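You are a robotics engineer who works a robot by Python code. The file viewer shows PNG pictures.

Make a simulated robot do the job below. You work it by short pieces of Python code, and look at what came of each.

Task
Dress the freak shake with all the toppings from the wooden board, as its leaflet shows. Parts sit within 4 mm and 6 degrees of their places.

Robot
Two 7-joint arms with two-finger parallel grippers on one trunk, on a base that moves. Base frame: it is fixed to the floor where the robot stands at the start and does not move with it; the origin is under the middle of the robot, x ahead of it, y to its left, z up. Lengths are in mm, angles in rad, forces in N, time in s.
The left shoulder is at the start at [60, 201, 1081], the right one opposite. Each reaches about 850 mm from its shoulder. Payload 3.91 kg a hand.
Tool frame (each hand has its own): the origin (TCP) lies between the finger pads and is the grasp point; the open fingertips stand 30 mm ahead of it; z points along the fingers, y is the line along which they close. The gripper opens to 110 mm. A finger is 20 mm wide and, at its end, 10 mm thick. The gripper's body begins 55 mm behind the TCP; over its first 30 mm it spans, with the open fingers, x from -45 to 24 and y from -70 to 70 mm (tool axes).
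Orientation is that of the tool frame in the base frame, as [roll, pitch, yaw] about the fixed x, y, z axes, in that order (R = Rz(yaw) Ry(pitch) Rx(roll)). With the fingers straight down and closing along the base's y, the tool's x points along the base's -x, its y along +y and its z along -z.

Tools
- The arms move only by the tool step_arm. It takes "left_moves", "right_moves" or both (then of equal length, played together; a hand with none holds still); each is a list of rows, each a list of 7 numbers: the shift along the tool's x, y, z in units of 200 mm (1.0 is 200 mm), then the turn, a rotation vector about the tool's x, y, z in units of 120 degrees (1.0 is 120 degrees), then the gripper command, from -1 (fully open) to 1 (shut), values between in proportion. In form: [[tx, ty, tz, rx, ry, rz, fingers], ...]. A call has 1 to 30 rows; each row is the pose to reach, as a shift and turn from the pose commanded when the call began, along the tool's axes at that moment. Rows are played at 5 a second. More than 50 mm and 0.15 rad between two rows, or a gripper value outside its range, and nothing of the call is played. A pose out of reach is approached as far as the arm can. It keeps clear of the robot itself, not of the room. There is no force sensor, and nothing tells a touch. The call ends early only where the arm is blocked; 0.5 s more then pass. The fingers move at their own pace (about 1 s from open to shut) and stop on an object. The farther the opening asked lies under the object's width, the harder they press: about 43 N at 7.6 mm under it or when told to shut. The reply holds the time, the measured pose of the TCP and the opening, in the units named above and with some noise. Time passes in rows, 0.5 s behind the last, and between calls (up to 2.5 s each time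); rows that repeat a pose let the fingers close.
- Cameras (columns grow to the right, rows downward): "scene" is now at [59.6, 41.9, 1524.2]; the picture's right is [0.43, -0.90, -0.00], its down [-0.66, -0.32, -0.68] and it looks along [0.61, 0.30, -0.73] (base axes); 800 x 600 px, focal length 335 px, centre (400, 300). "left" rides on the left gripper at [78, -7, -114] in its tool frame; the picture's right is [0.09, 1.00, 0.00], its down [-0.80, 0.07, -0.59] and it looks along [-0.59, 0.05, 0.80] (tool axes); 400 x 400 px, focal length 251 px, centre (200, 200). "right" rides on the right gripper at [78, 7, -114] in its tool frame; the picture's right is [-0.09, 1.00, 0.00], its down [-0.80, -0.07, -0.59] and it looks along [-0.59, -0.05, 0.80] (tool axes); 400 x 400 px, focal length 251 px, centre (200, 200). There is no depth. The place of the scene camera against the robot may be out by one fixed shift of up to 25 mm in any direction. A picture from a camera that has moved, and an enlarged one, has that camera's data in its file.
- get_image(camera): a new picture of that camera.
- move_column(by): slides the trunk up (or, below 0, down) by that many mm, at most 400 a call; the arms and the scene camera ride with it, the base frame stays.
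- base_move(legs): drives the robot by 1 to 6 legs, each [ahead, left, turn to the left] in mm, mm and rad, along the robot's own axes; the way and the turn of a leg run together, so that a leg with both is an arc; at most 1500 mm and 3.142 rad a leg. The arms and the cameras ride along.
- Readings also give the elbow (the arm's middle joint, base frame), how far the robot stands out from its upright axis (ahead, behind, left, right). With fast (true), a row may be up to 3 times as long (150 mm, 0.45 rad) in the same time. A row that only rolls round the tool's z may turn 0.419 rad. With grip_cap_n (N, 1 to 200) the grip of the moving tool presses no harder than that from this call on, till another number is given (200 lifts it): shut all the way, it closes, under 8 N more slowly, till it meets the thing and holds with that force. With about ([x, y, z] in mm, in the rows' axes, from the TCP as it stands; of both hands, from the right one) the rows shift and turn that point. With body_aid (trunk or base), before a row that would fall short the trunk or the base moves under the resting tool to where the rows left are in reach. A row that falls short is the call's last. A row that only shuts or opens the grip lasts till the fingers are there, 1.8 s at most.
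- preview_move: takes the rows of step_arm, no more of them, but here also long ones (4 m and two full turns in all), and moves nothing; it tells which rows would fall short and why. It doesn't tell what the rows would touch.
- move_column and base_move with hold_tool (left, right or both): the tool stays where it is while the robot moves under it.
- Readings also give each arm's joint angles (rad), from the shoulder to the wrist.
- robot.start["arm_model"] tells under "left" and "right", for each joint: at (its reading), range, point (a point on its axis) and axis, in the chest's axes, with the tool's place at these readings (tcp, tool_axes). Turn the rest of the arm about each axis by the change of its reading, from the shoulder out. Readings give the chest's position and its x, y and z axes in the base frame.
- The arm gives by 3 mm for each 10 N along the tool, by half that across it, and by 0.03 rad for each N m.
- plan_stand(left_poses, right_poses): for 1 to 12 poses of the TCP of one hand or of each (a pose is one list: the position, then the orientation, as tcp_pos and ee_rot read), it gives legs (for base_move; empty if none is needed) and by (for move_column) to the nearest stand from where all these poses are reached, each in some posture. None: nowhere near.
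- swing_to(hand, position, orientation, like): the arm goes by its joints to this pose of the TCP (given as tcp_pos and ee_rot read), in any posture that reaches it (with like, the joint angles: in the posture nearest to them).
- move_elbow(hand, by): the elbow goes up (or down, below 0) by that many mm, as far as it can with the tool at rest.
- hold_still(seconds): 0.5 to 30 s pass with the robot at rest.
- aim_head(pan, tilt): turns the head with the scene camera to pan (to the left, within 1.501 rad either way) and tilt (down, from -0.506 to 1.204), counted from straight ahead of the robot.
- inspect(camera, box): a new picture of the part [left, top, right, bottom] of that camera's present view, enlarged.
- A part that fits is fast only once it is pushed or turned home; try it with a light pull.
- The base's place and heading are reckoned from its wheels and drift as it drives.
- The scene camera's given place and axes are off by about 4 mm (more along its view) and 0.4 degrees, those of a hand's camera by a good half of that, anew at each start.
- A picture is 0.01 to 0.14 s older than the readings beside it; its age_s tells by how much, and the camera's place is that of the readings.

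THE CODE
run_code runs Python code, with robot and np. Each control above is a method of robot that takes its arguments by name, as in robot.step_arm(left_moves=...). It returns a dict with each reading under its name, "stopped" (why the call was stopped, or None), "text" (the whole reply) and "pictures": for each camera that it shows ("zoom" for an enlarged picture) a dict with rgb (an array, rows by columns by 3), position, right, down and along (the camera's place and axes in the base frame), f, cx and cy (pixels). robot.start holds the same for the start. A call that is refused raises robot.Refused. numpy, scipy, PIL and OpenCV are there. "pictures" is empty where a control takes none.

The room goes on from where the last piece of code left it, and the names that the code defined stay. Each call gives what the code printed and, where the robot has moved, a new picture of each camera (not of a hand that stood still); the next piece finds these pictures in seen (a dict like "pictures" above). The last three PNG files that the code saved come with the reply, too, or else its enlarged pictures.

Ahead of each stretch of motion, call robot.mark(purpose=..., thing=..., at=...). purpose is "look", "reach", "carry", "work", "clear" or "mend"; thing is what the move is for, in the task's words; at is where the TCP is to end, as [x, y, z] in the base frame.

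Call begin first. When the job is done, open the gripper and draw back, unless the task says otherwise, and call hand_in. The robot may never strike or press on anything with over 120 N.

Request:
begin()

```text
The code runs in /workdir/runs/start0.
time: 0.0
left_tcp_pos: [358.6, 264.9, 1207.9]
left_ee_rot: [3.142, -0.001, -3.141]
left_finger_gap: 109.9
left_joint angles: [-0.155, -0.03, 0.024, 1.611, -0.344, 1.623, 0.173]
left_elbow: [47.7, 318.3, 1399.7]
right_tcp_pos: [389.6, -399.9, 1152.5]
right_ee_rot: [-3.141, 0.001, 3.141]
right_finger_gap: 109.9
right_joint angles: [-0.026, 0.094, -0.328, 1.51, -0.305, 1.443, -0.276]
right_elbow: [93.3, -315.7, 1399.4]
trunk travel left (down, up): [-525.0, 65.0]
robot x, y, heading: [-1.4, -0.1, 0.001]
stands out: [437.0, 287.0, 385.0, 471.0]
chest position: [-0.4, -0.7, 1079.9]
chest axes: [[1.0, 0.0, -0.0011], [0.0, 1.0, 0.0002], [0.0011, -0.0002, 1.0]]
head pan, tilt: [0.449, 0.82]
at 0 s; pictures: scene, right, left
```

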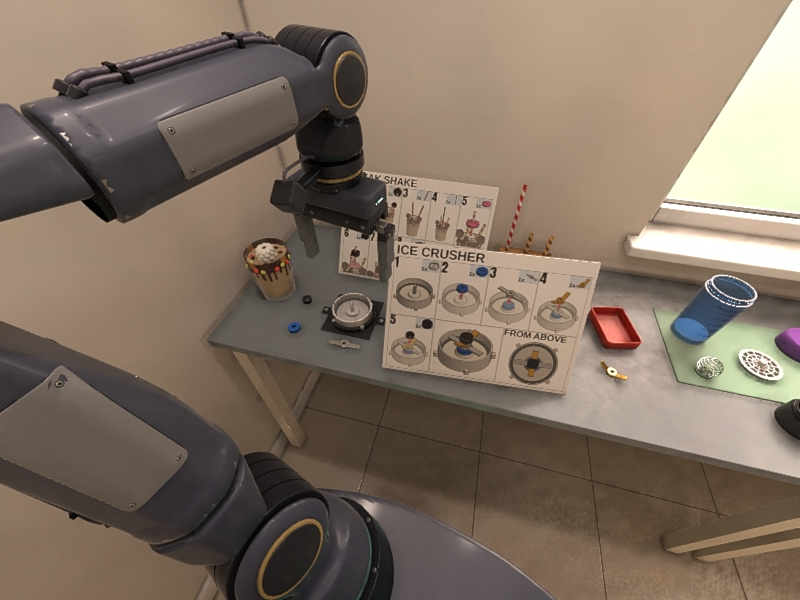

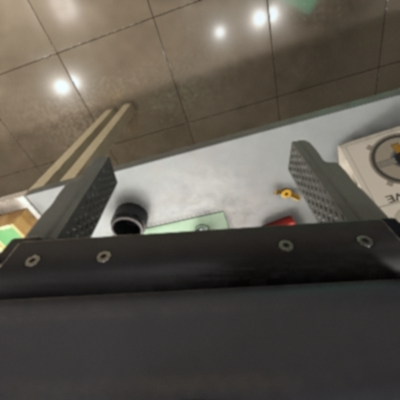

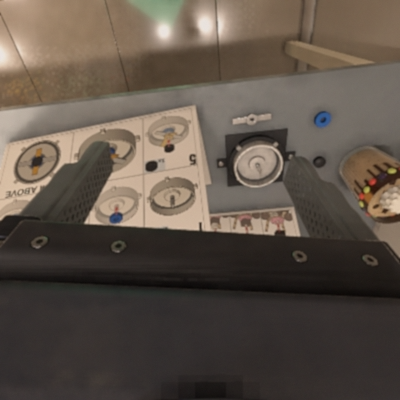

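```python
import numpy as np, cv2
from PIL import Image
print(robot.start.keys())
for k,v in robot.start['pictures'].items(): print(k,{a:b for a,b in v.items() if a!='rgb'})
print(robot.start['arm_model'])
def save(p,n): Image.fromarray(p['rgb']).save(n)
r=robot.inspect(camera='scene',box=[330,160,530,310]); save(r['pictures']['zoom'],'a.png'); print(r['text'])
r=robot.inspect(camera='scene',box=[220,220,400,355]); save(r['pictures']['zoom'],'b.png')
r=robot.inspect(camera='scene',box=[460,170,620,290]); save(r['pictures']['zoom'],'c.png')
```

```text
dict_keys(['stopped', 'text', 'time', 'left_tcp_pos', 'left_ee_rot', 'left_finger_gap', 'left_joint angles', 'left_elbow', 'right_tcp_pos', 'right_ee_rot', 'right_finger_gap', 'right_joint angles', 'right_elbow', 'trunk travel left (down, up)', 'robot x, y, heading', 'stands out', 'chest position', 'chest axes', 'head pan, tilt', 'pictures', 'arm_model'])
scene {'position': array([  59.6,   41.9, 1524.2]), 'right': array([ 4.335e-01, -9.012e-01, -7.000e-04]), 'down': array([-0.6601, -0.317 , -0.6811]), 'along': array([ 0.6135,  0.2956, -0.7322]), 'f': 334.7, 'cx': 400.0, 'cy': 300.0, 'age_s': 0.039}
right {'position': array([ 314.4, -393.7, 1264.3]), 'right': array([ 8.820e-02,  9.961e-01, -1.000e-04]), 'down': array([ 0.802 , -0.0709,  0.5931]), 'along': array([ 0.5908, -0.0524, -0.8051]), 'f': 250.7, 'cx': 200.0, 'cy': 200.0, 'age_s': 0.055}
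left {'position': array([ 282.5,  259.4, 1323.3]), 'right': array([-0.0875,  0.9961, -0.0011]), 'down': array([0.8022, 0.0711, 0.5928]), 'along': array([ 0.5906,  0.051 , -0.8053]), 'f': 250.7, 'cx': 200.0, 'cy': 200.0, 'age_s': 0.039}
{'left': {'at': [-0.15516, -0.03002, 0.02513, 1.61076, -0.34383, 1.62298, 0.17296], 'range': [[-2.25147, 2.25147], [-1.46608, 2.05949], [-2.56563, 2.56563], [0.03491, 2.6529], [-2.86234, 2.86234], [-2.00713, 2.00713], [-3.00197, 3.00197]], 'point': [[58.9, 146.4, -150.9], [58.8, 201.6, 0.3], [55.7, 236.8, 95.3], [48.4, 319.0, 317.0], [146.6, 301.8, 322.4], [355.3, 265.4, 333.7], [355.4, 265.4, 263.7]], 'axis': [[-0.0011, 0.3431, 0.9393], [0.155, 0.928, -0.3388], [0.0306, -0.3473, -0.9373], [0.1797, 0.9243, -0.3366], [-0.9837, 0.1719, -0.0533], [0.1721, 0.9851, 0.0001], [-0.0012, 0.0001, 1.0]], 'slides': [False, False, False, False, False, False, False], 'tcp': [355.6, 265.3, 128.7], 'tool_axes': [[-1.0, 0.0, -0.0012], [0.0, 1.0, -0.0001], [0.0012, -0.0001, -1.0]]}, 'right': {'at': [-0.02566, 0.09372, -0.3283, 1.50954, -0.30613, 1.44251, -0.27559], 'range': [[-2.25147, 2.25147], [-1.46608, 2.05949], [-2.56563, 2.56563], [0.03491, 2.6529], [-2.86234, 2.86234], [-2.00713, 2.00713], [-3.00197, 3.00197]], 'point': [[58.9, -146.0, -150.9], [58.8, -201.2, 0.3], [68.2, -235.6, 95.3], [90.0, -315.8, 316.8], [185.3, -342.7, 304.1], [387.8, -400.0, 277.3], [387.9, -400.0, 207.3]], 'axis': [[0.0011, 0.3427, -0.9395], [-0.0261, 0.9391, 0.3426], [0.0925, -0.339, 0.9363], [0.2963, 0.9071, 0.2991], [0.9545, -0.27, -0.1267], [0.2722, 0.9622, 0.0001], [0.0012, -0.0002, -1.0]], 'slides': [False, False, False, False, False, False, False], 'tcp': [388.1, -400.0, 72.3], 'tool_axes': [[-1.0, 0.0001, -0.0012], [0.0001, 1.0, -0.0002], [0.0012, -0.0002, -1.0]]}}
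4.00 times; it has an f, cx and cy of its own
at 0 s; pictures: a.png, b.png, c.png
```

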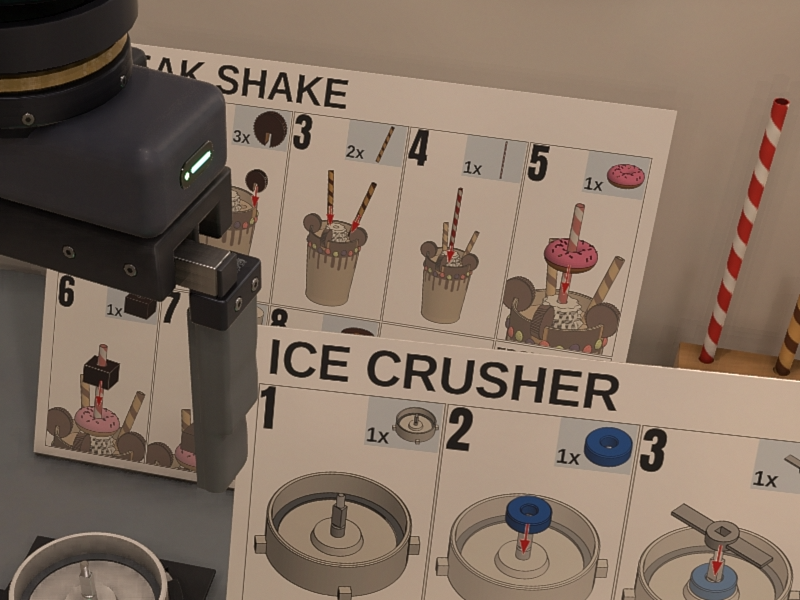

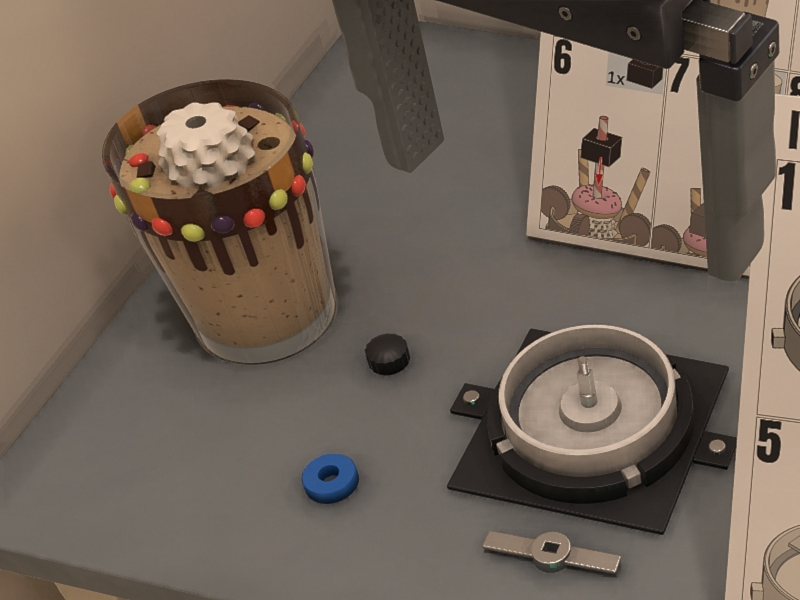

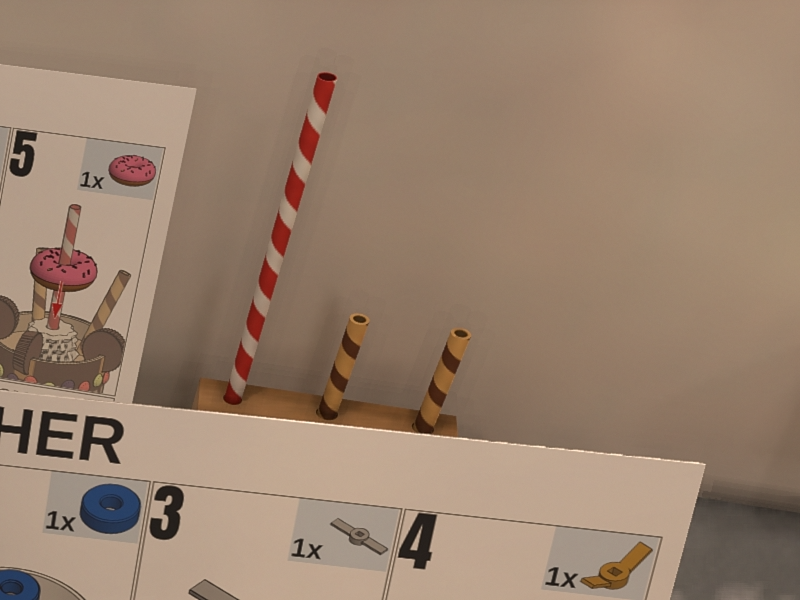

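```python
def ray(p,u,v):
    d=p['along']+p['right']*(u-p['cx'])/p['f']+p['down']*(v-p['cy'])/p['f']
    return np.array(p['position'],float),d/np.linalg.norm(d)
def tri(*rs):
    A=np.zeros((3,3));b=np.zeros(3)
    for o,d in rs:
        M=np.eye(3)-np.outer(d,d);A+=M;b+=M@o
    x=np.linalg.solve(A,b)
    return x.round(1),[round(float(np.linalg.norm(np.cross(x-o,d))),1) for o,d in rs]
def onz(p,u,v,z):
    o,d=ray(p,u,v);return (o+d*(z-o[2])/d[2]).round(1)
def proj(p,x):
    v=np.array(x,float)-p['position'];z=v@p['along']
    return np.array([p['cx']+p['f']*(v@p['right'])/z,p['cy']+p['f']*(v@p['down'])/z])
S0=robot.start['pictures']['scene'];L0=robot.start['pictures']['left'];R0=robot.start['pictures']['right']
print('ring',tri(ray(S0,294.3,326.5),ray(L0,322.5,119.5)))
print('knob',tri(ray(S0,307,299),ray(L0,320,162)))
print('blade',tri(ray(S0,344,343),ray(L0,252,119)))
print('gold',tri(ray(S0,612,372),ray(R0,286,193)))
print('cream',tri(ray(S0,264,247.5),ray(L0,395,199)))
r=robot.inspect(camera='left',box=[180,160,340,260]); save(r['pictures']['zoom'],'a.png'); print(r['text'])
r=robot.inspect(camera='left',box=[300,120,400,240]); save(r['pictures']['zoom'],'b.png')
```

```text
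ring (array([409.1, 492.1, 880.9]), [4.5, 4.5])
knob (array([479. , 501.4, 907.9]), [2.7, 2.7])
blade (array([425.6, 367. , 867. ]), [0.3, 0.3])
gold (array([ 648.7, -233. ,  818.3]), [7.6, 7.6])
cream (array([ 422.2,  501. , 1104.3]), [14.0, 14.0])
2.50 times; it has an f, cx and cy of its own
at 0 s; pictures: a.png, b.png
```

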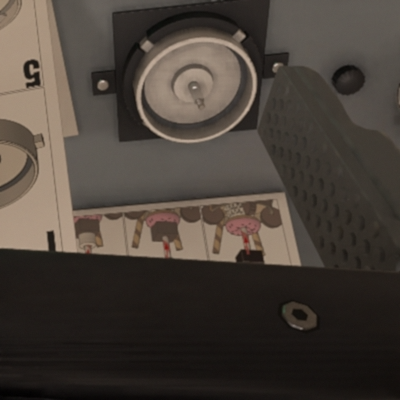

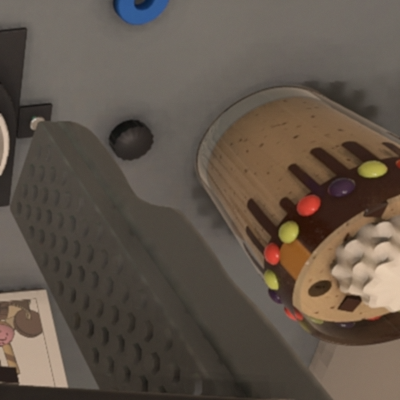

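```python
for z in (850,865):
  print(z)
  for n,(u,v) in dict(tFL=(207,341),tF2=(560,424),tF3=(799,484),tBL=(300,225),tB=(615,274),glass=(279,289),iceBL=(383,368),iceBR=(565,393),shBL=(338,273),ring=(294,328),crush=(353,316),red=(615,330)).items(): print(n,onz(S0,u,v,z))
print('L', [onz(L0,u,v,860) for u,v in [(0,111),(200,85),(399,62),(322,119),(212,185),(197,105),(294,208)]])
print('R', [onz(R0,u,v,860) for u,v in [(27,195),(200,144),(399,89),(286,193)]])
```

```text
850
tFL [293.4 684.  850. ]
tF2 [ 454.  -131.1  850. ]
tF3 [ 526.8 -538.3  850. ]
tBL [794.9 781.9 850. ]
tB [ 995.2 -214.7  850. ]
glass [514.2 642.2 850. ]
iceBL [413.8 256.4 850. ]
iceBR [ 530.5 -131.3  850. ]
shBL [643.5 527.9 850. ]
ring [419.4 515.7 850. ]
crush [519.  400.7 850. ]
red [ 767.  -222.9  850. ]
865
tFL [288.2 669.7 865. ]
tF2 [ 445.3 -127.2  865. ]
tF3 [ 516.4 -525.4  865. ]
tBL [778.6 765.4 865. ]
tB [ 974.3 -209.   865. ]
glass [504.1 628.9 865. ]
iceBL [405.9 251.6 865. ]
iceBR [ 520.  -127.4  865. ]
shBL [630.5 517.1 865. ]
ring [411.3 505.2 865. ]
crush [508.8 392.8 865. ]
red [ 751.3 -217.   865. ]
L [array([454. , -91.6, 860. ]), array([378.2, 267.3, 860. ]), array([315.1, 587.7, 860. ]), array([416.7, 497.6, 860. ]), array([579.2, 311.4, 860. ]), array([411.9, 264.9, 860. ]), array([626. , 510.7, 860. ])]
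R [array([ 568.8, -759.1,  860. ]), array([ 491.9, -409.5,  860. ]), array([ 430.2, -102.3,  860. ]), array([ 609. , -250.4,  860. ])]
at 0 s; pictures: none, as the robot has not moved
```

```python
for z in (1000,1040,1080,1100,1120,1150):
    a=onz(S0,393.8,238.8,z);b=onz(S0,600.5,262.6,z); print('ice',z,a,b,np.linalg.norm(a-b).round(0))
for z in (1000,1040,1080,1100,1120,1150):
    a=onz(S0,499,187.5,z); print('shake TR',z,a, 'straw top',onz(S0,525.2,185.5,z))
for z in (860,880,900,920): print(z,onz(S0,506.6,250,z),onz(S0,525.6,252.6,z),onz(S0,544.8,255.6,z))
```

```text
ice 1000 [ 686.   361.3 1000. ] [ 815.7 -124.8 1000. ] 503.0
ice 1040 [ 638.2  336.9 1040. ] [ 758.  -112.1 1040. ] 465.0
ice 1080 [ 590.4  312.6 1080. ] [ 700.3  -99.4 1080. ] 426.0
ice 1100 [ 566.5  300.4 1100. ] [ 671.5  -93.  1100. ] 407.0
ice 1120 [ 542.6  288.2 1120. ] [ 642.6  -86.7 1120. ] 388.0
ice 1150 [ 506.8  269.9 1150. ] [ 599.3  -77.1 1150. ] 359.0
shake TR 1000 [1062.9  183.1 1000. ] straw top [1110.7  112.2 1000. ]
shake TR 1040 [ 986.3  172.3 1040. ] straw top [1030.5  106.8 1040. ]
shake TR 1080 [ 909.8  161.5 1080. ] straw top [ 950.3  101.4 1080. ]
shake TR 1100 [ 871.5  156.1 1100. ] straw top [ 910.2   98.8 1100. ]
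shake TR 1120 [ 833.2  150.8 1120. ] straw top [ 870.1   96.1 1120. ]
shake TR 1150 [ 775.8  142.7 1150. ] straw top [ 809.9   92.  1150. ]
860 [955.  100.8 860. ] [967.8  44.3 860. ] [978.7 -12.1 860. ]
880 [928.  99. 880.] [940.5  44.2 880. ] [951.  -10.5 880. ]
900 [901.   97.3 900. ] [913.1  44.2 900. ] [923.4  -8.9 900. ]
920 [874.1  95.5 920. ] [885.8  44.1 920. ] [895.7  -7.2 920. ]
at 0 s; pictures: none, as the robot has not moved
```

```python
robot.mark(purpose='look',thing='the leaflet and the wooden board',at=[478,408,1273])
r=robot.move_column(by=65); print(r['stopped'])
r=robot.base_move(legs=[[168,92,0.2]]); print(r['text'])
r=robot.aim_head(pan=0.1,tilt=0.85); print(r['text'])
```

```text
None
time: 3.3
left_tcp_pos: [459.8, 440.0, 1272.3]
left_ee_rot: [3.142, -0.003, -2.94]
left_finger_gap: 109.9
left_joint angles: [-0.157, -0.028, 0.024, 1.606, -0.344, 1.628, 0.173]
left_elbow: [148.9, 431.5, 1462.3]
right_tcp_pos: [623.7, -205.8, 1215.6]
right_ee_rot: [-3.141, -0.003, -2.941]
right_finger_gap: 109.9
right_joint angles: [-0.021, 0.094, -0.323, 1.506, -0.307, 1.447, -0.276]
right_elbow: [313.7, -181.4, 1462.6]
trunk travel left (down, up): [-589.0, 1.0]
robot x, y, heading: [160.8, 107.2, 0.198]
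stands out: [438.0, 287.0, 385.0, 470.0]
chest position: [162.5, 109.4, 1145.0]
chest axes: [[0.9799, 0.1995, -0.0017], [-0.1995, 0.9799, 0.0], [0.0016, 0.0003, 1.0]]
head pan, tilt: [0.449, 0.82]
time: 4.5
left_tcp_pos: [458.8, 440.7, 1274.1]
left_ee_rot: [3.142, -0.001, -2.94]
left_finger_gap: 109.9
left_joint angles: [-0.157, -0.03, 0.024, 1.606, -0.344, 1.628, 0.173]
left_elbow: [148.9, 431.5, 1462.3]
right_tcp_pos: [623.9, -205.9, 1216.2]
right_ee_rot: [-3.141, -0.001, -2.941]
right_finger_gap: 109.9
right_joint angles: [-0.021, 0.094, -0.323, 1.506, -0.307, 1.447, -0.276]
right_elbow: [313.7, -181.4, 1462.6]
trunk travel left (down, up): [-589.0, 1.0]
robot x, y, heading: [160.6, 107.1, 0.198]
stands out: [437.0, 287.0, 385.0, 471.0]
chest position: [162.7, 109.1, 1145.5]
chest axes: [[0.9799, 0.1993, -0.0011], [-0.1993, 0.9799, 0.0002], [0.0012, 0.0, 1.0]]
head pan, tilt: [0.099, 0.85]
at 4 s; pictures: scene, right, left
```

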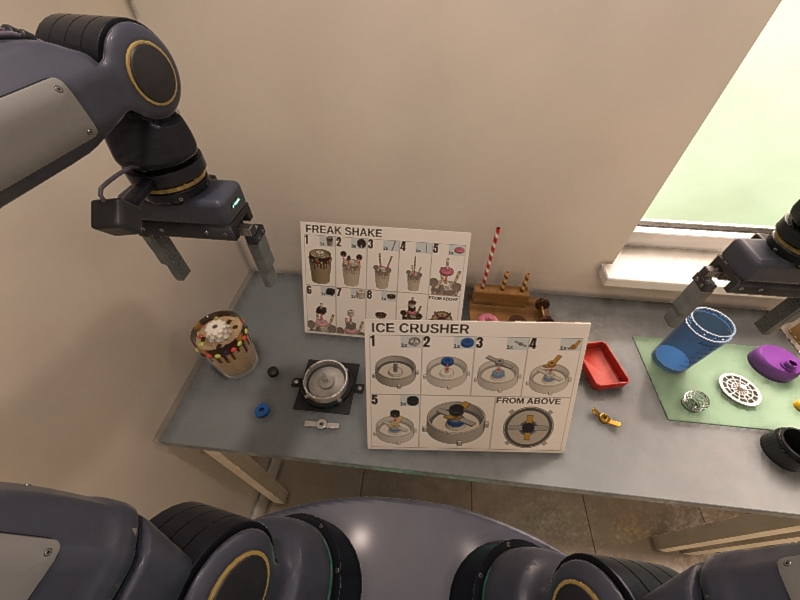

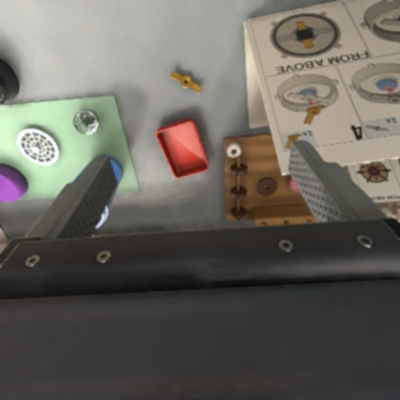

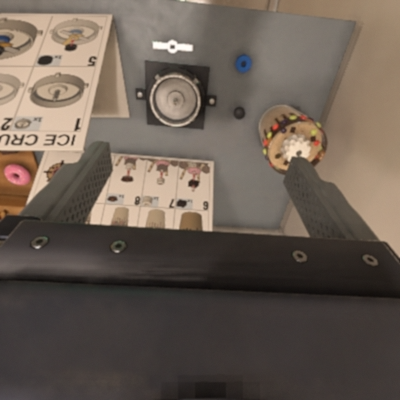

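```python
S1=seen['scene'];L1=seen['left'];R1=seen['right']
def zoom(cam,box,n=None):
    p=robot.inspect(camera=cam,box=list(box))['pictures']['zoom']
    if n: save(p,n)
    return p
Za=zoom('scene',[295,215,405,298],'a.png');Zb=zoom('scene',[380,225,490,308],'b.png');Zc=zoom('scene',[300,275,400,350],'c.png')
```

```text
at 4 s; pictures: a.png, b.png, c.png
```

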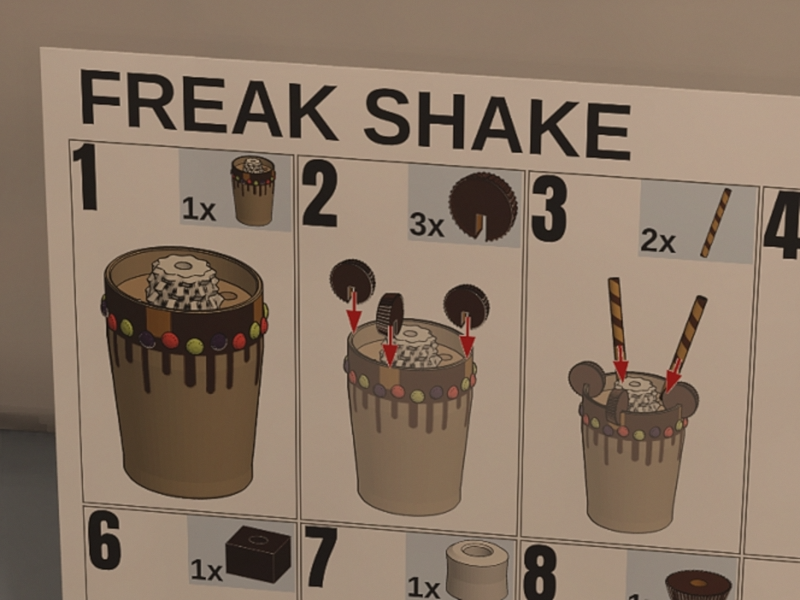

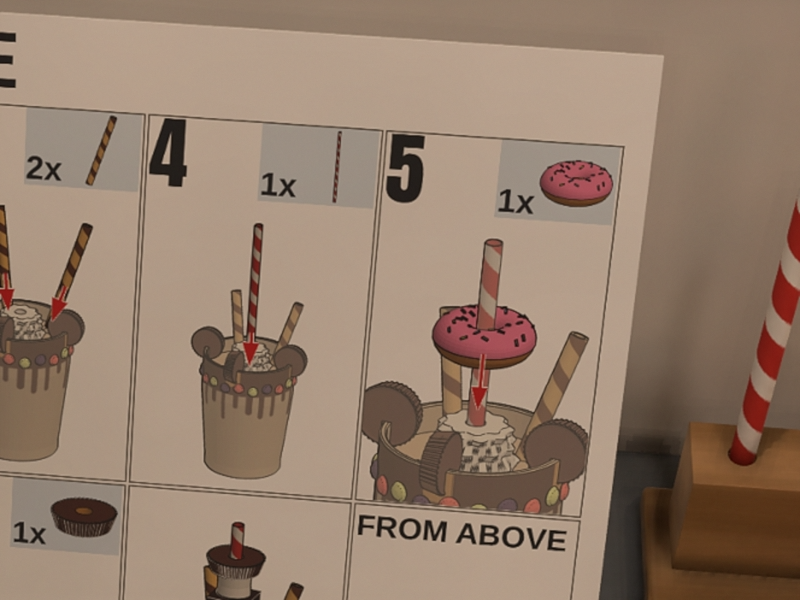

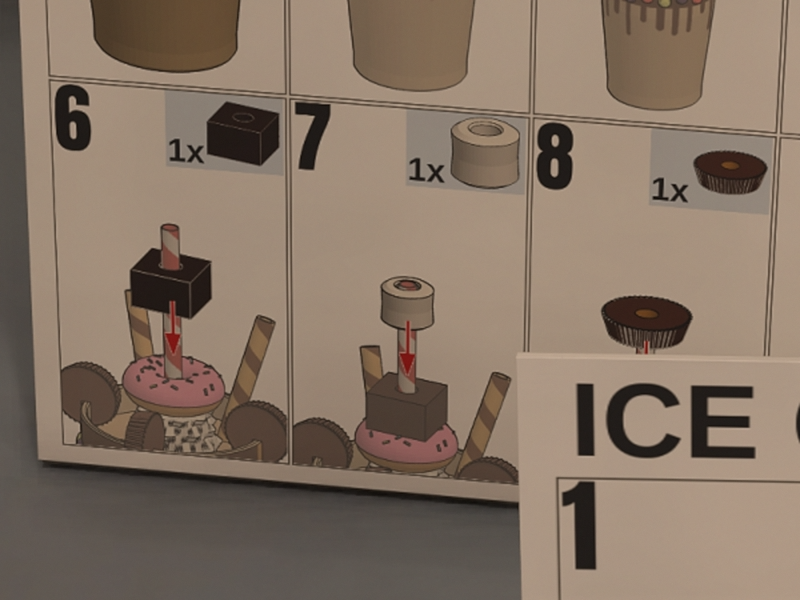

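```python
Zd=zoom('scene',[380,270,480,345],'a.png');Ze=zoom('scene',[460,220,600,330],'b.png');Zf=zoom('right',[215,125,325,235],'c.png')
```

```text
at 4 s; pictures: a.png, b.png, c.png
```

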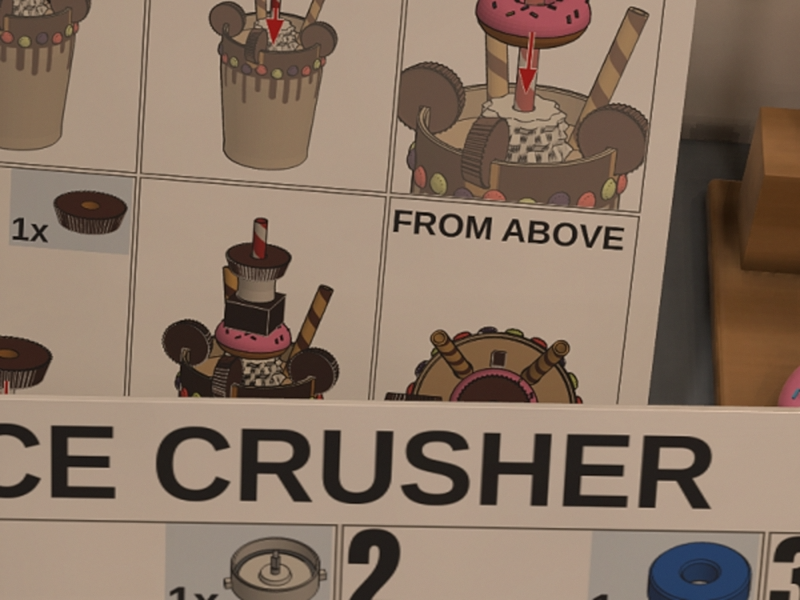

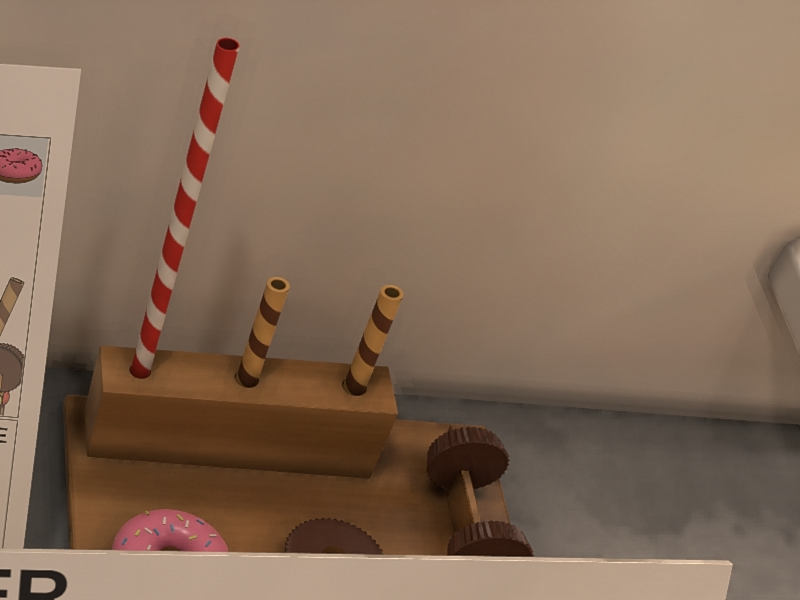

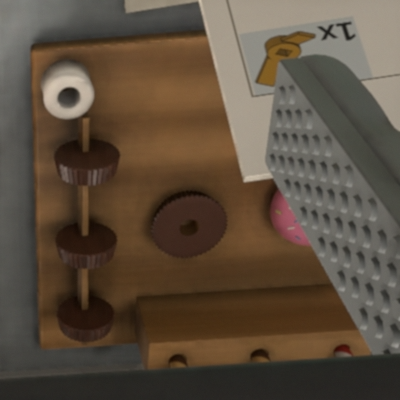

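```python
Zg=zoom('right',[340,140,400,200],'a.png');Zh=zoom('scene',[165,295,285,385],'b.png');Zi=zoom('left',[250,95,340,185],'c.png')
```

```text
at 4 s; pictures: a.png, b.png, c.png
```

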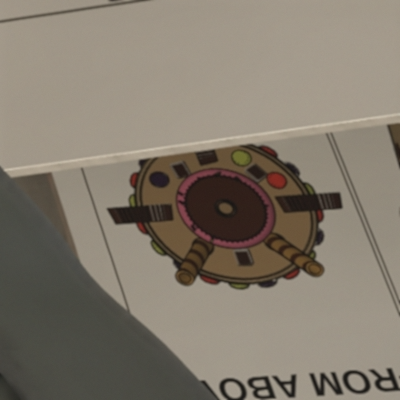

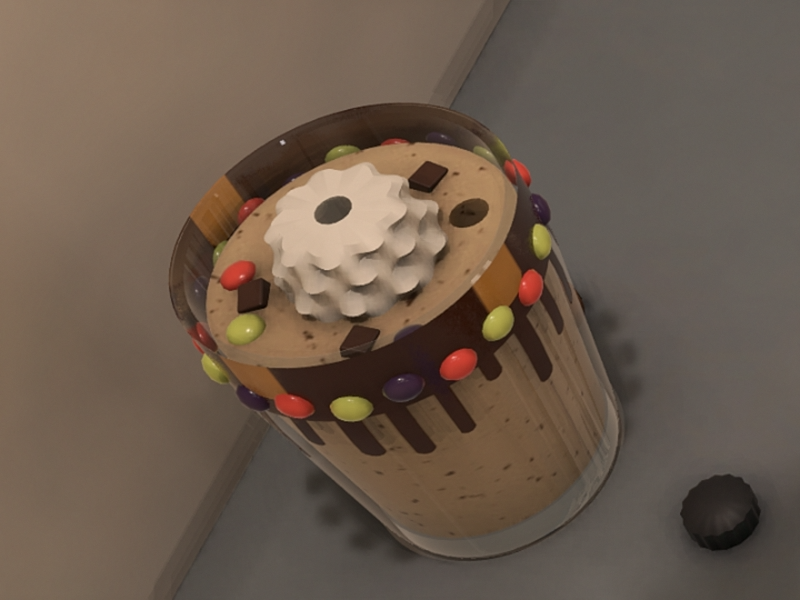

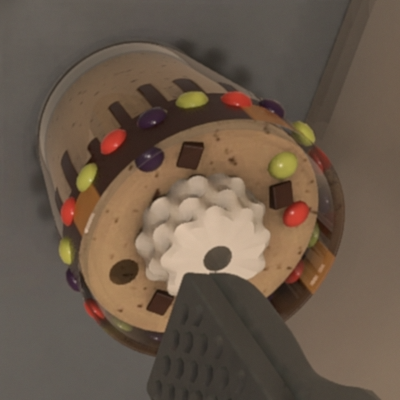

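```python
import time
def mosaic(cam,box,k=6):
    # sharp k-times enlargement of box, as one picture with its own f,cx,cy
    W,H=(800,600) if cam=='scene' else (400,400)
    tw,th=(132,99) if cam=='scene' else (66,66)
    l,t,r_,b=box; s=W/tw
    nx=int(np.ceil((r_-l)/tw));ny=int(np.ceil((b-t)/th))
    l=min(l,W-nx*tw);t=min(t,H-ny*th)
    img=np.zeros((ny*H,nx*W,3),np.uint8);ps=[]
    for j in range(ny):
        for i in range(nx):
            p=robot.inspect(camera=cam,box=[l+i*tw,t+j*th,l+(i+1)*tw,t+(j+1)*th])['pictures']['zoom']
            img[j*H:(j+1)*H,i*W:(i+1)*W]=p['rgb'];ps.append(p)
    q=dict(ps[0]);q['rgb']=img
    for key in('position','right','down','along'): q[key]=np.mean([p[key] for p in ps],0)
    q['cam']=cam
    return q
t0=time.time()
p=zoom('scene',[300,275,432,374]);print({a:b for a,b in p.items() if a!='rgb'},p['rgb'].shape)
p=zoom('scene',[300,275,432,374]);print({a:b for a,b in p.items() if a!='rgb'},p['rgb'].shape)
print({a:b for a,b in S1.items() if a!='rgb'})
p=zoom('left',[0,130,66,196]);print({a:b for a,b in p.items() if a!='rgb'},p['rgb'].shape)
p=zoom('left',[0,130,66,196],'a.png');print({a:b for a,b in p.items() if a!='rgb'},p['rgb'].shape)
print(time.time()-t0)
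Zl=zoom('scene',[150,210,282,309],'b.png');Zr=zoom('scene',[660,250,792,349],'c.png')
```

```text
{'position': array([ 224.4,  130.7, 1585.4]), 'right': array([ 2.958e-01, -9.553e-01, -3.000e-04]), 'down': array([-0.7185, -0.2223, -0.659 ]), 'along': array([ 0.6295,  0.1951, -0.7521]), 'f': 2028.6, 'cx': 606.1, 'cy': 151.5, 'age_s': 0.044} (600, 800, 3)
{'position': array([ 224.4,  130.7, 1585.4]), 'right': array([ 2.958e-01, -9.553e-01, -3.000e-04]), 'down': array([-0.7185, -0.2223, -0.659 ]), 'along': array([ 0.6295,  0.1951, -0.7521]), 'f': 2028.6, 'cx': 606.1, 'cy': 151.5, 'age_s': 0.044} (600, 800, 3)
{'position': array([ 224.4,  130.7, 1585.4]), 'right': array([ 2.958e-01, -9.553e-01, -3.000e-04]), 'down': array([-0.7185, -0.2223, -0.659 ]), 'along': array([ 0.6295,  0.1951, -0.7521]), 'f': 334.7, 'cx': 400.0, 'cy': 300.0, 'age_s': 0.044}
{'position': array([ 385.7,  419.9, 1386.8]), 'right': array([-0.2843,  0.9588,  0.    ]), 'down': array([0.7727, 0.2291, 0.592 ]), 'along': array([ 0.5676,  0.1683, -0.8059]), 'f': 1519.6, 'cx': 1212.1, 'cy': 424.2, 'age_s': 0.044} (400, 400, 3)
{'position': array([ 385.7,  419.9, 1386.8]), 'right': array([-0.2843,  0.9588,  0.    ]), 'down': array([0.7727, 0.2291, 0.592 ]), 'along': array([ 0.5676,  0.1683, -0.8059]), 'f': 1519.6, 'cx': 1212.1, 'cy': 424.2, 'age_s': 0.044} (400, 400, 3)
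3.1770269870758057
at 4 s; pictures: a.png, b.png, c.png
```

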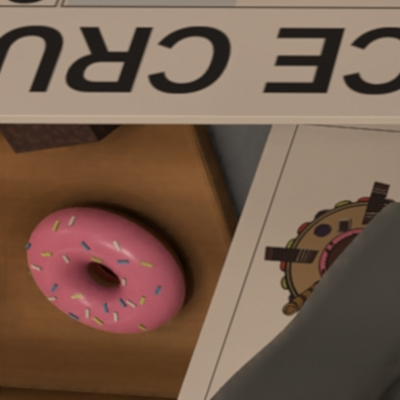

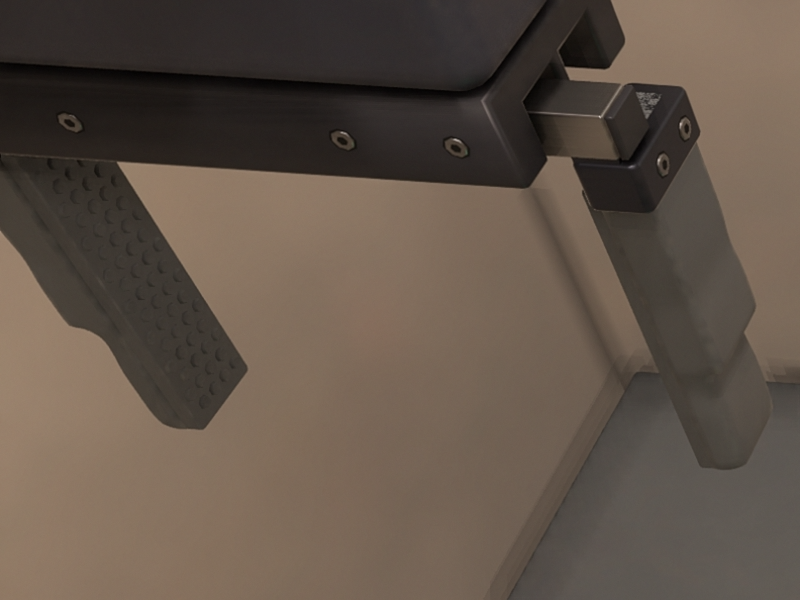

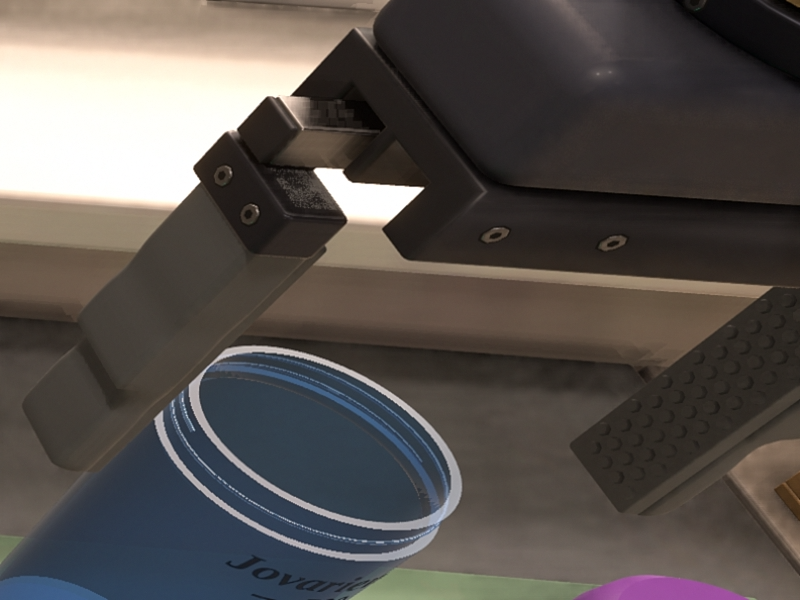

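```python
from scipy.spatial.transform import Rotation as Rot
from scipy.optimize import least_squares
def RM(e): return Rot.from_euler('xyz',e).as_matrix()
last=r=dict(left_tcp_pos=[459.2,440.4,1273.5],left_ee_rot=[3.142,-0.001,-2.94],right_tcp_pos=[623.8,-205.9,1216.0],right_ee_rot=[-3.141,-0.001,-2.941])
def tp(r,h,v): return np.array(r[h+'_tcp_pos'])+RM(r[h+'_ee_rot'])@np.array(v,float)
for p,h,v,uv in [(Zl,'left',(10,55,30),(205,430)),(Zl,'left',(-10,55,30),(248,369)),(Zl,'left',(10,-55,30),(700,466)),(Zr,'right',(-10,-55,30),(570,447)),(Zr,'right',(10,-55,30),(622,512))]:
    print(proj(p,tp(r,h,v)).round(0),uv)
# camera in tool frame
for h,p in (('left',L1),('right',R1)):
    R=RM(r[h+'_ee_rot']);print(h,R.T@(p['position']-np.array(r[h+'_tcp_pos'])),R.T@p['right'],R.T@p['down'],R.T@p['along'])
M1L=mosaic('left',[0,0,396,264]);M1R=mosaic('right',[0,0,396,264])
Image.fromarray(M1L['rgb'][700:1584,0:1200]).save('a.png');Image.fromarray(M1L['rgb'][700:1584,1200:2400]).save('b.png')
```

```text
[278. 507.] (205, 430)
[321. 444.] (248, 369)
[746. 542.] (700, 466)
[480. 501.] (570, 447)
[528. 570.] (622, 512)
left [  76.22952249   -5.41406993 -113.22163109] [ 8.65620663e-02  9.96308605e-01 -3.19280654e-04] [-0.80233228  0.06950129 -0.59283099] [-0.5906098   0.05156924  0.80528885]
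right [  76.55764594    6.90375746 -113.82761081] [-8.82406655e-02  9.96090834e-01 -5.78577521e-04] [-0.80084692 -0.07126161 -0.59475902] [-0.59240001 -0.05205245  0.80383899]
at 4 s; pictures: a.png, b.png
```

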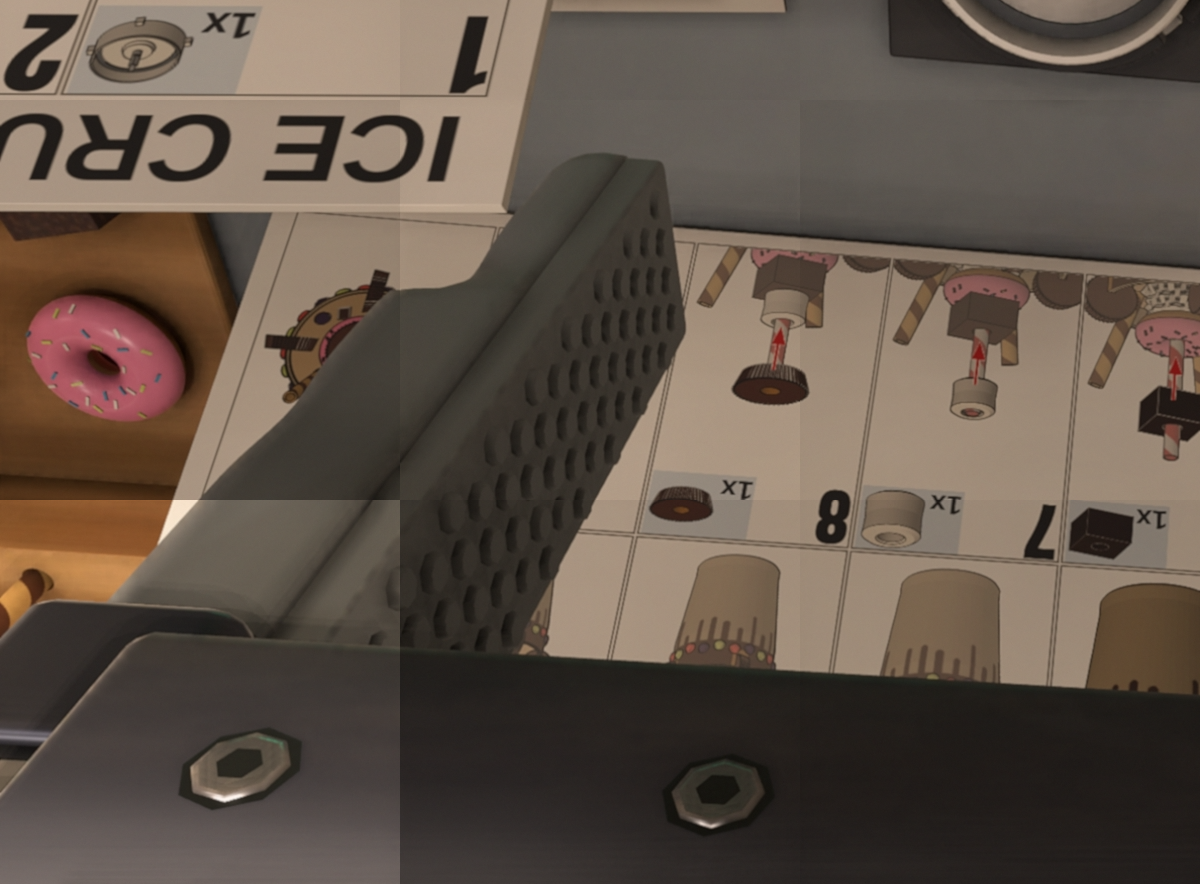

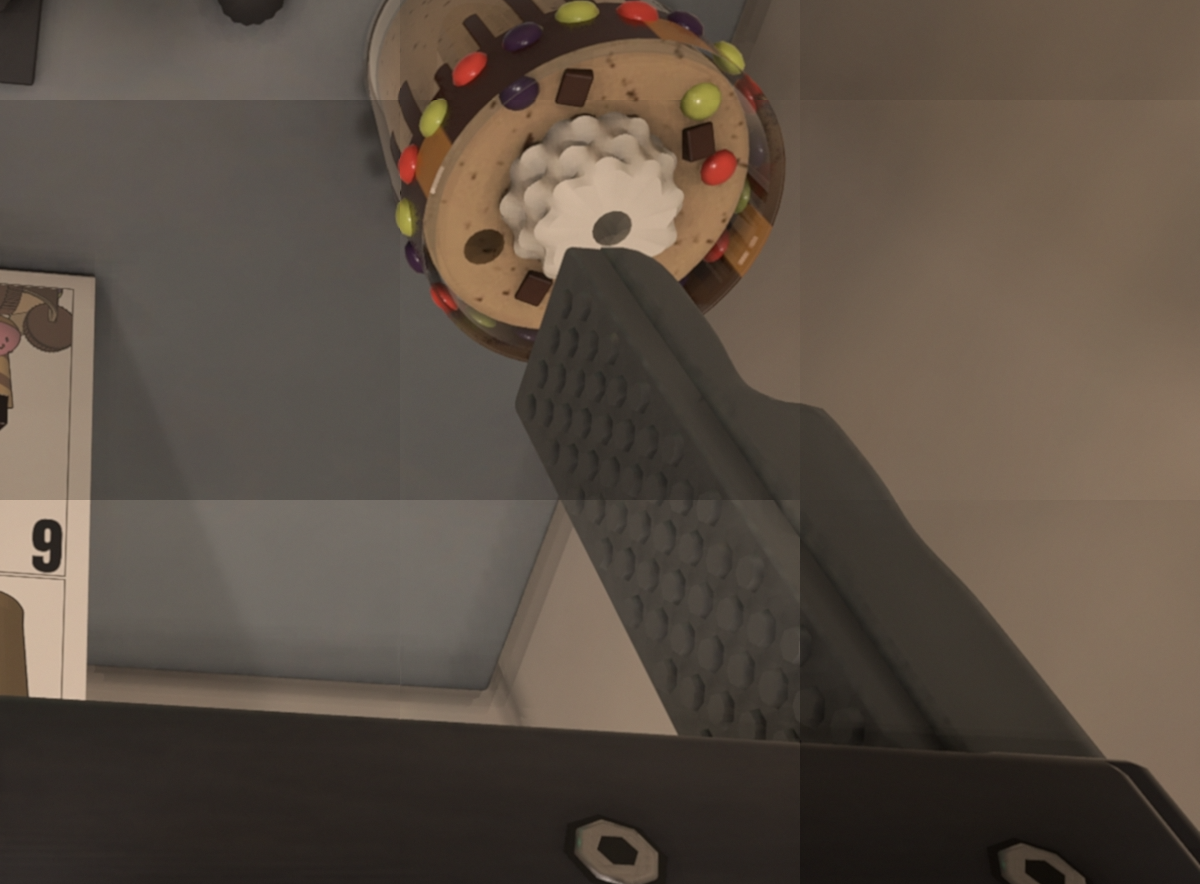

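```python
M1S=mosaic('scene',[165,210,693,507])
for v,uv in [((10,-55,30),(663,861)),((-10,-55,30),(686,1030)),((10,55,30),(1768,949)),((-10,55,30),(1716,1105))]:
    print(proj(M1L,tp(r,'left',v)).round(0),uv)
def crop(p,box,n,s=1.0,marks=(),grid=50,gamma=1.0):
    l,t,r_,b=[int(x) for x in box]
    H,W=p['rgb'].shape[:2];l=max(l,0);t=max(t,0);r_=min(r_,W);b=min(b,H)
    im=p['rgb'][t:b,l:r_].astype(float)/255
    im=(255*im**(1/gamma)).clip(0,255).astype(np.uint8)
    im=np.ascontiguousarray(cv2.resize(im,None,fx=s,fy=s,interpolation=cv2.INTER_CUBIC))
    if grid:
        for x in range((l//grid+1)*grid,r_,grid):
            X=int((x-l)*s);cv2.line(im,(X,0),(X,8),(0,255,255),1)
            if x%(2*grid)==0: cv2.putText(im,str(x),(X-16,20),0,0.4,(0,255,255),1)
        for y in range((t//grid+1)*grid,b,grid):
            Y=int((y-t)*s);cv2.line(im,(0,Y),(8,Y),(0,255,255),1)
            if y%(2*grid)==0: cv2.putText(im,str(y),(10,Y+4),0,0.4,(0,255,255),1)
    for m in marks:
        m=np.array(m,float)
        if m.ndim==1:
            X,Y=int(round((m[0]-l)*s-.5)),int(round((m[1]-t)*s-.5));cv2.drawMarker(im,(X,Y),(0,255,0),cv2.MARKER_CROSS,9,1)
        else:
            cv2.polylines(im,[np.round(((m-[l,t])*s-.5)*16).astype(np.int32)],False,(0,255,0),1,cv2.LINE_AA,4)
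    Image.fromarray(im).save(n)
print(M1S['rgb'].shape,M1S['cx'],M1S['cy'])
crop(M1S,[0,500,1300,1500],'a.png');crop(M1L,[700,100,2000,1100],'b.png');crop(M1R,[800,300,2400,1500],'c.png',0.8)
```

```text
[660. 860.] (663, 861)
[ 684. 1034.] (686, 1030)
[1737.  946.] (1768, 949)
[1685. 1109.] (1716, 1105)
(1800, 3200, 3) 1424.2 545.5
at 4 s; pictures: a.png, b.png, c.png
```

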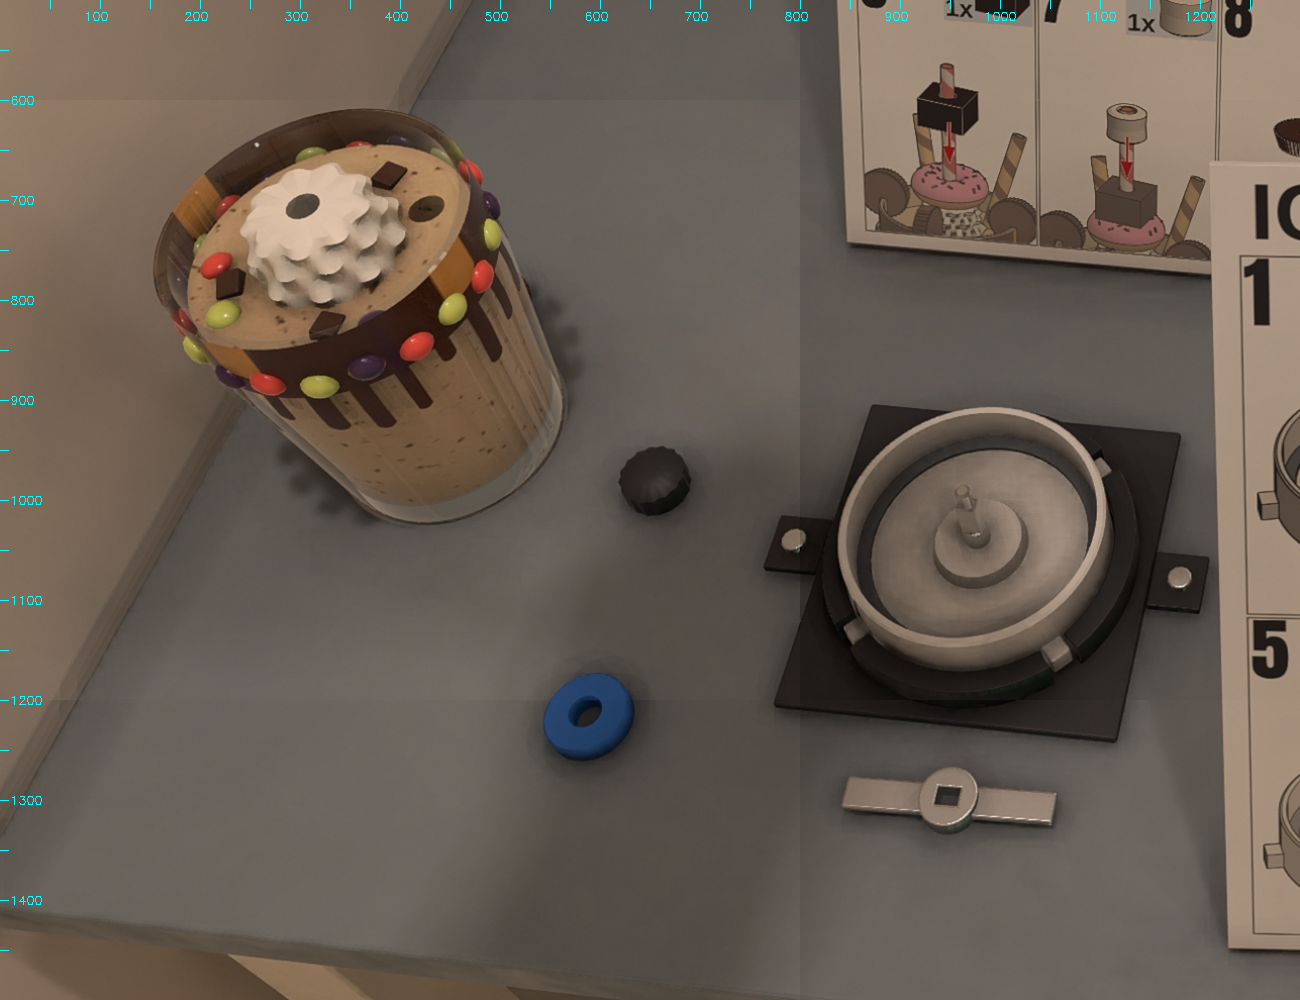

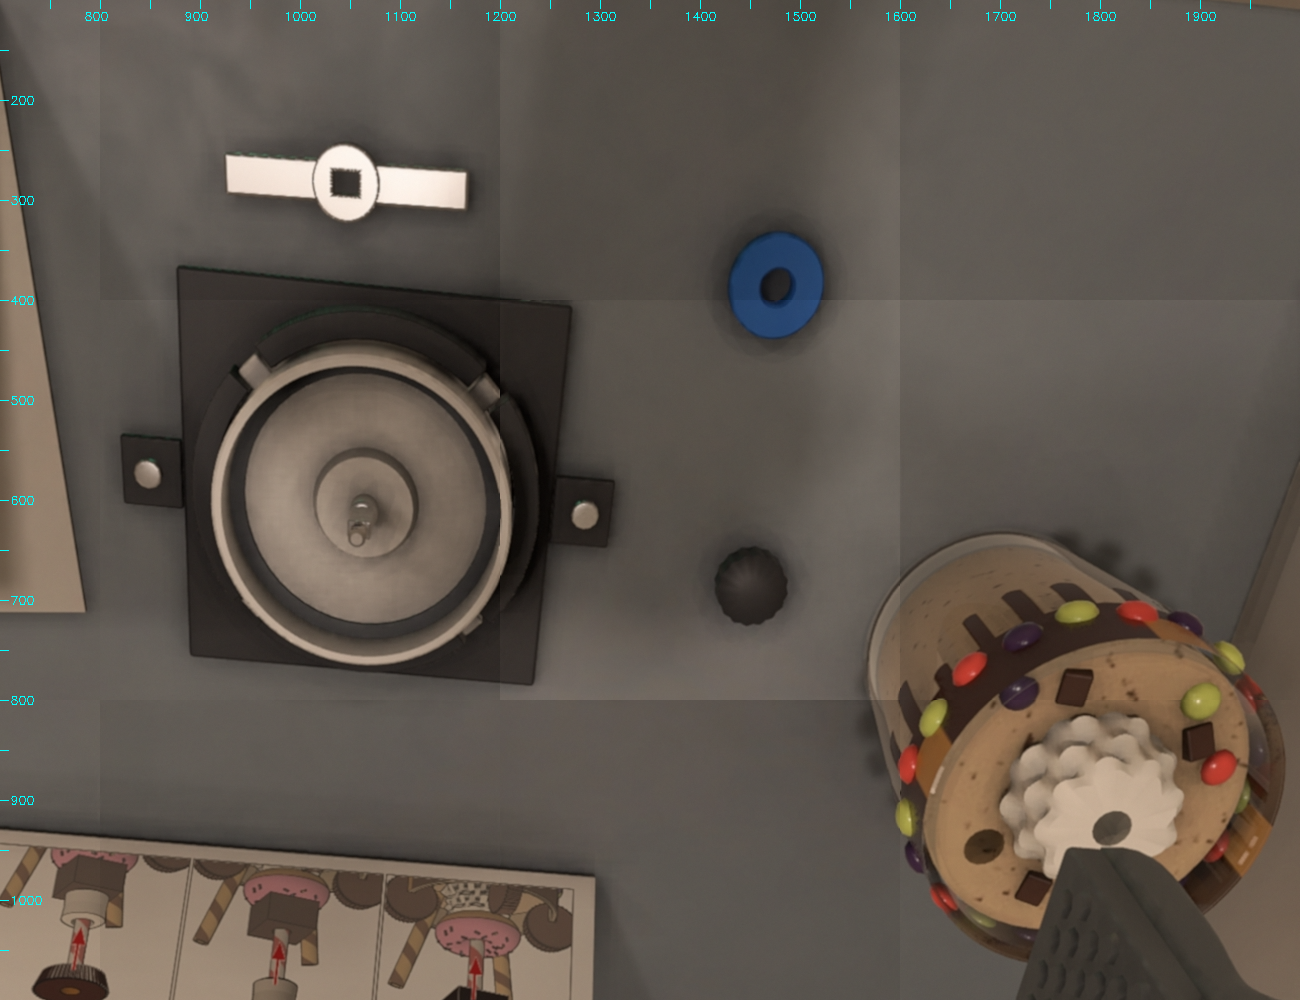

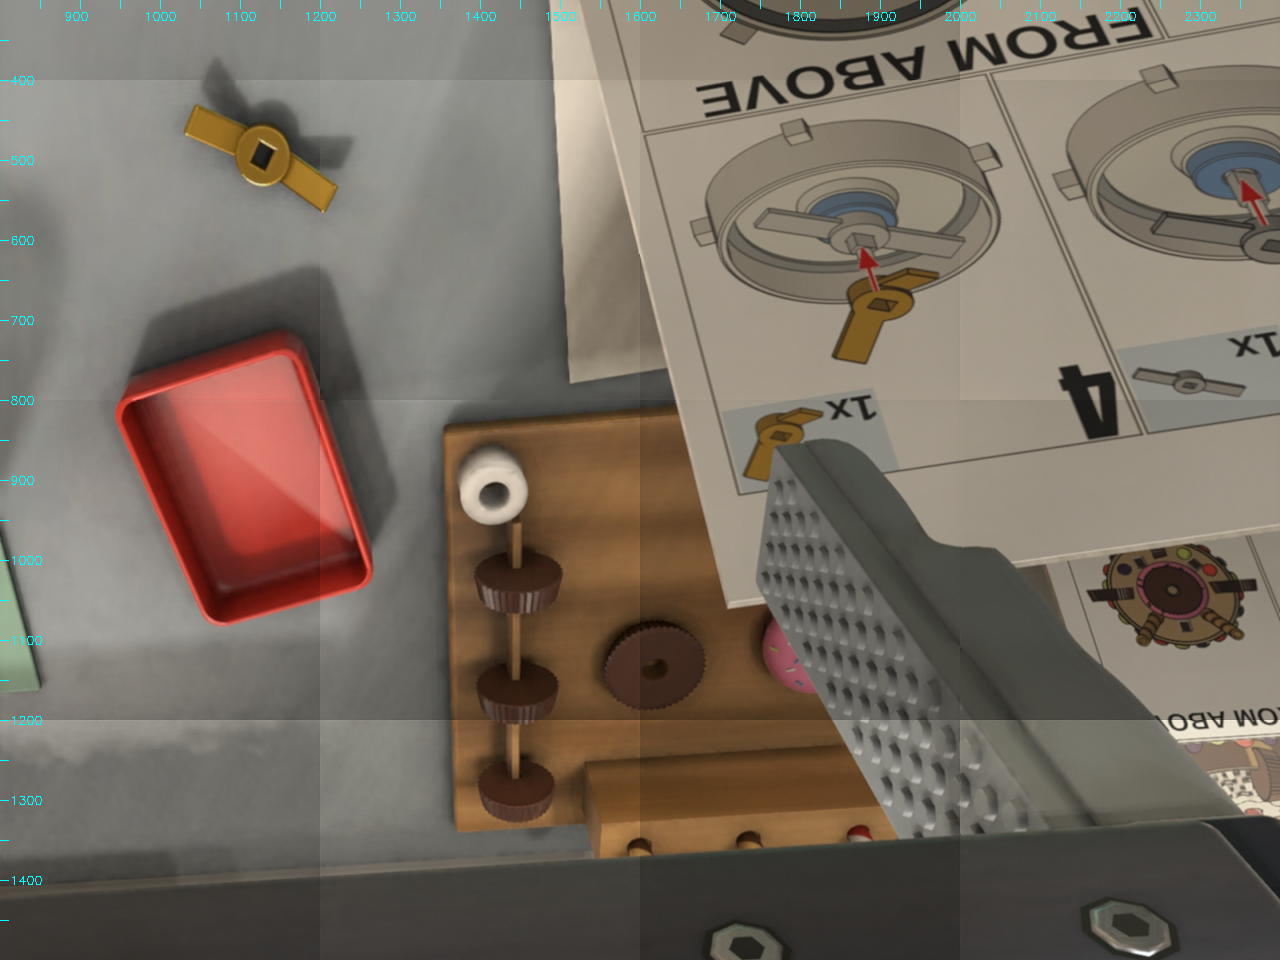

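```python
crop(M1S,[1700,50,2900,1500],'a.png',0.9);crop(M1R,[2130,950,2400,1150],'b.png',4,gamma=1.8,grid=0);crop(M1S,[1020,150,1420,480],'c.png',3,gamma=1.8,grid=0)
```

```text
at 4 s; pictures: a.png, b.png, c.png
```

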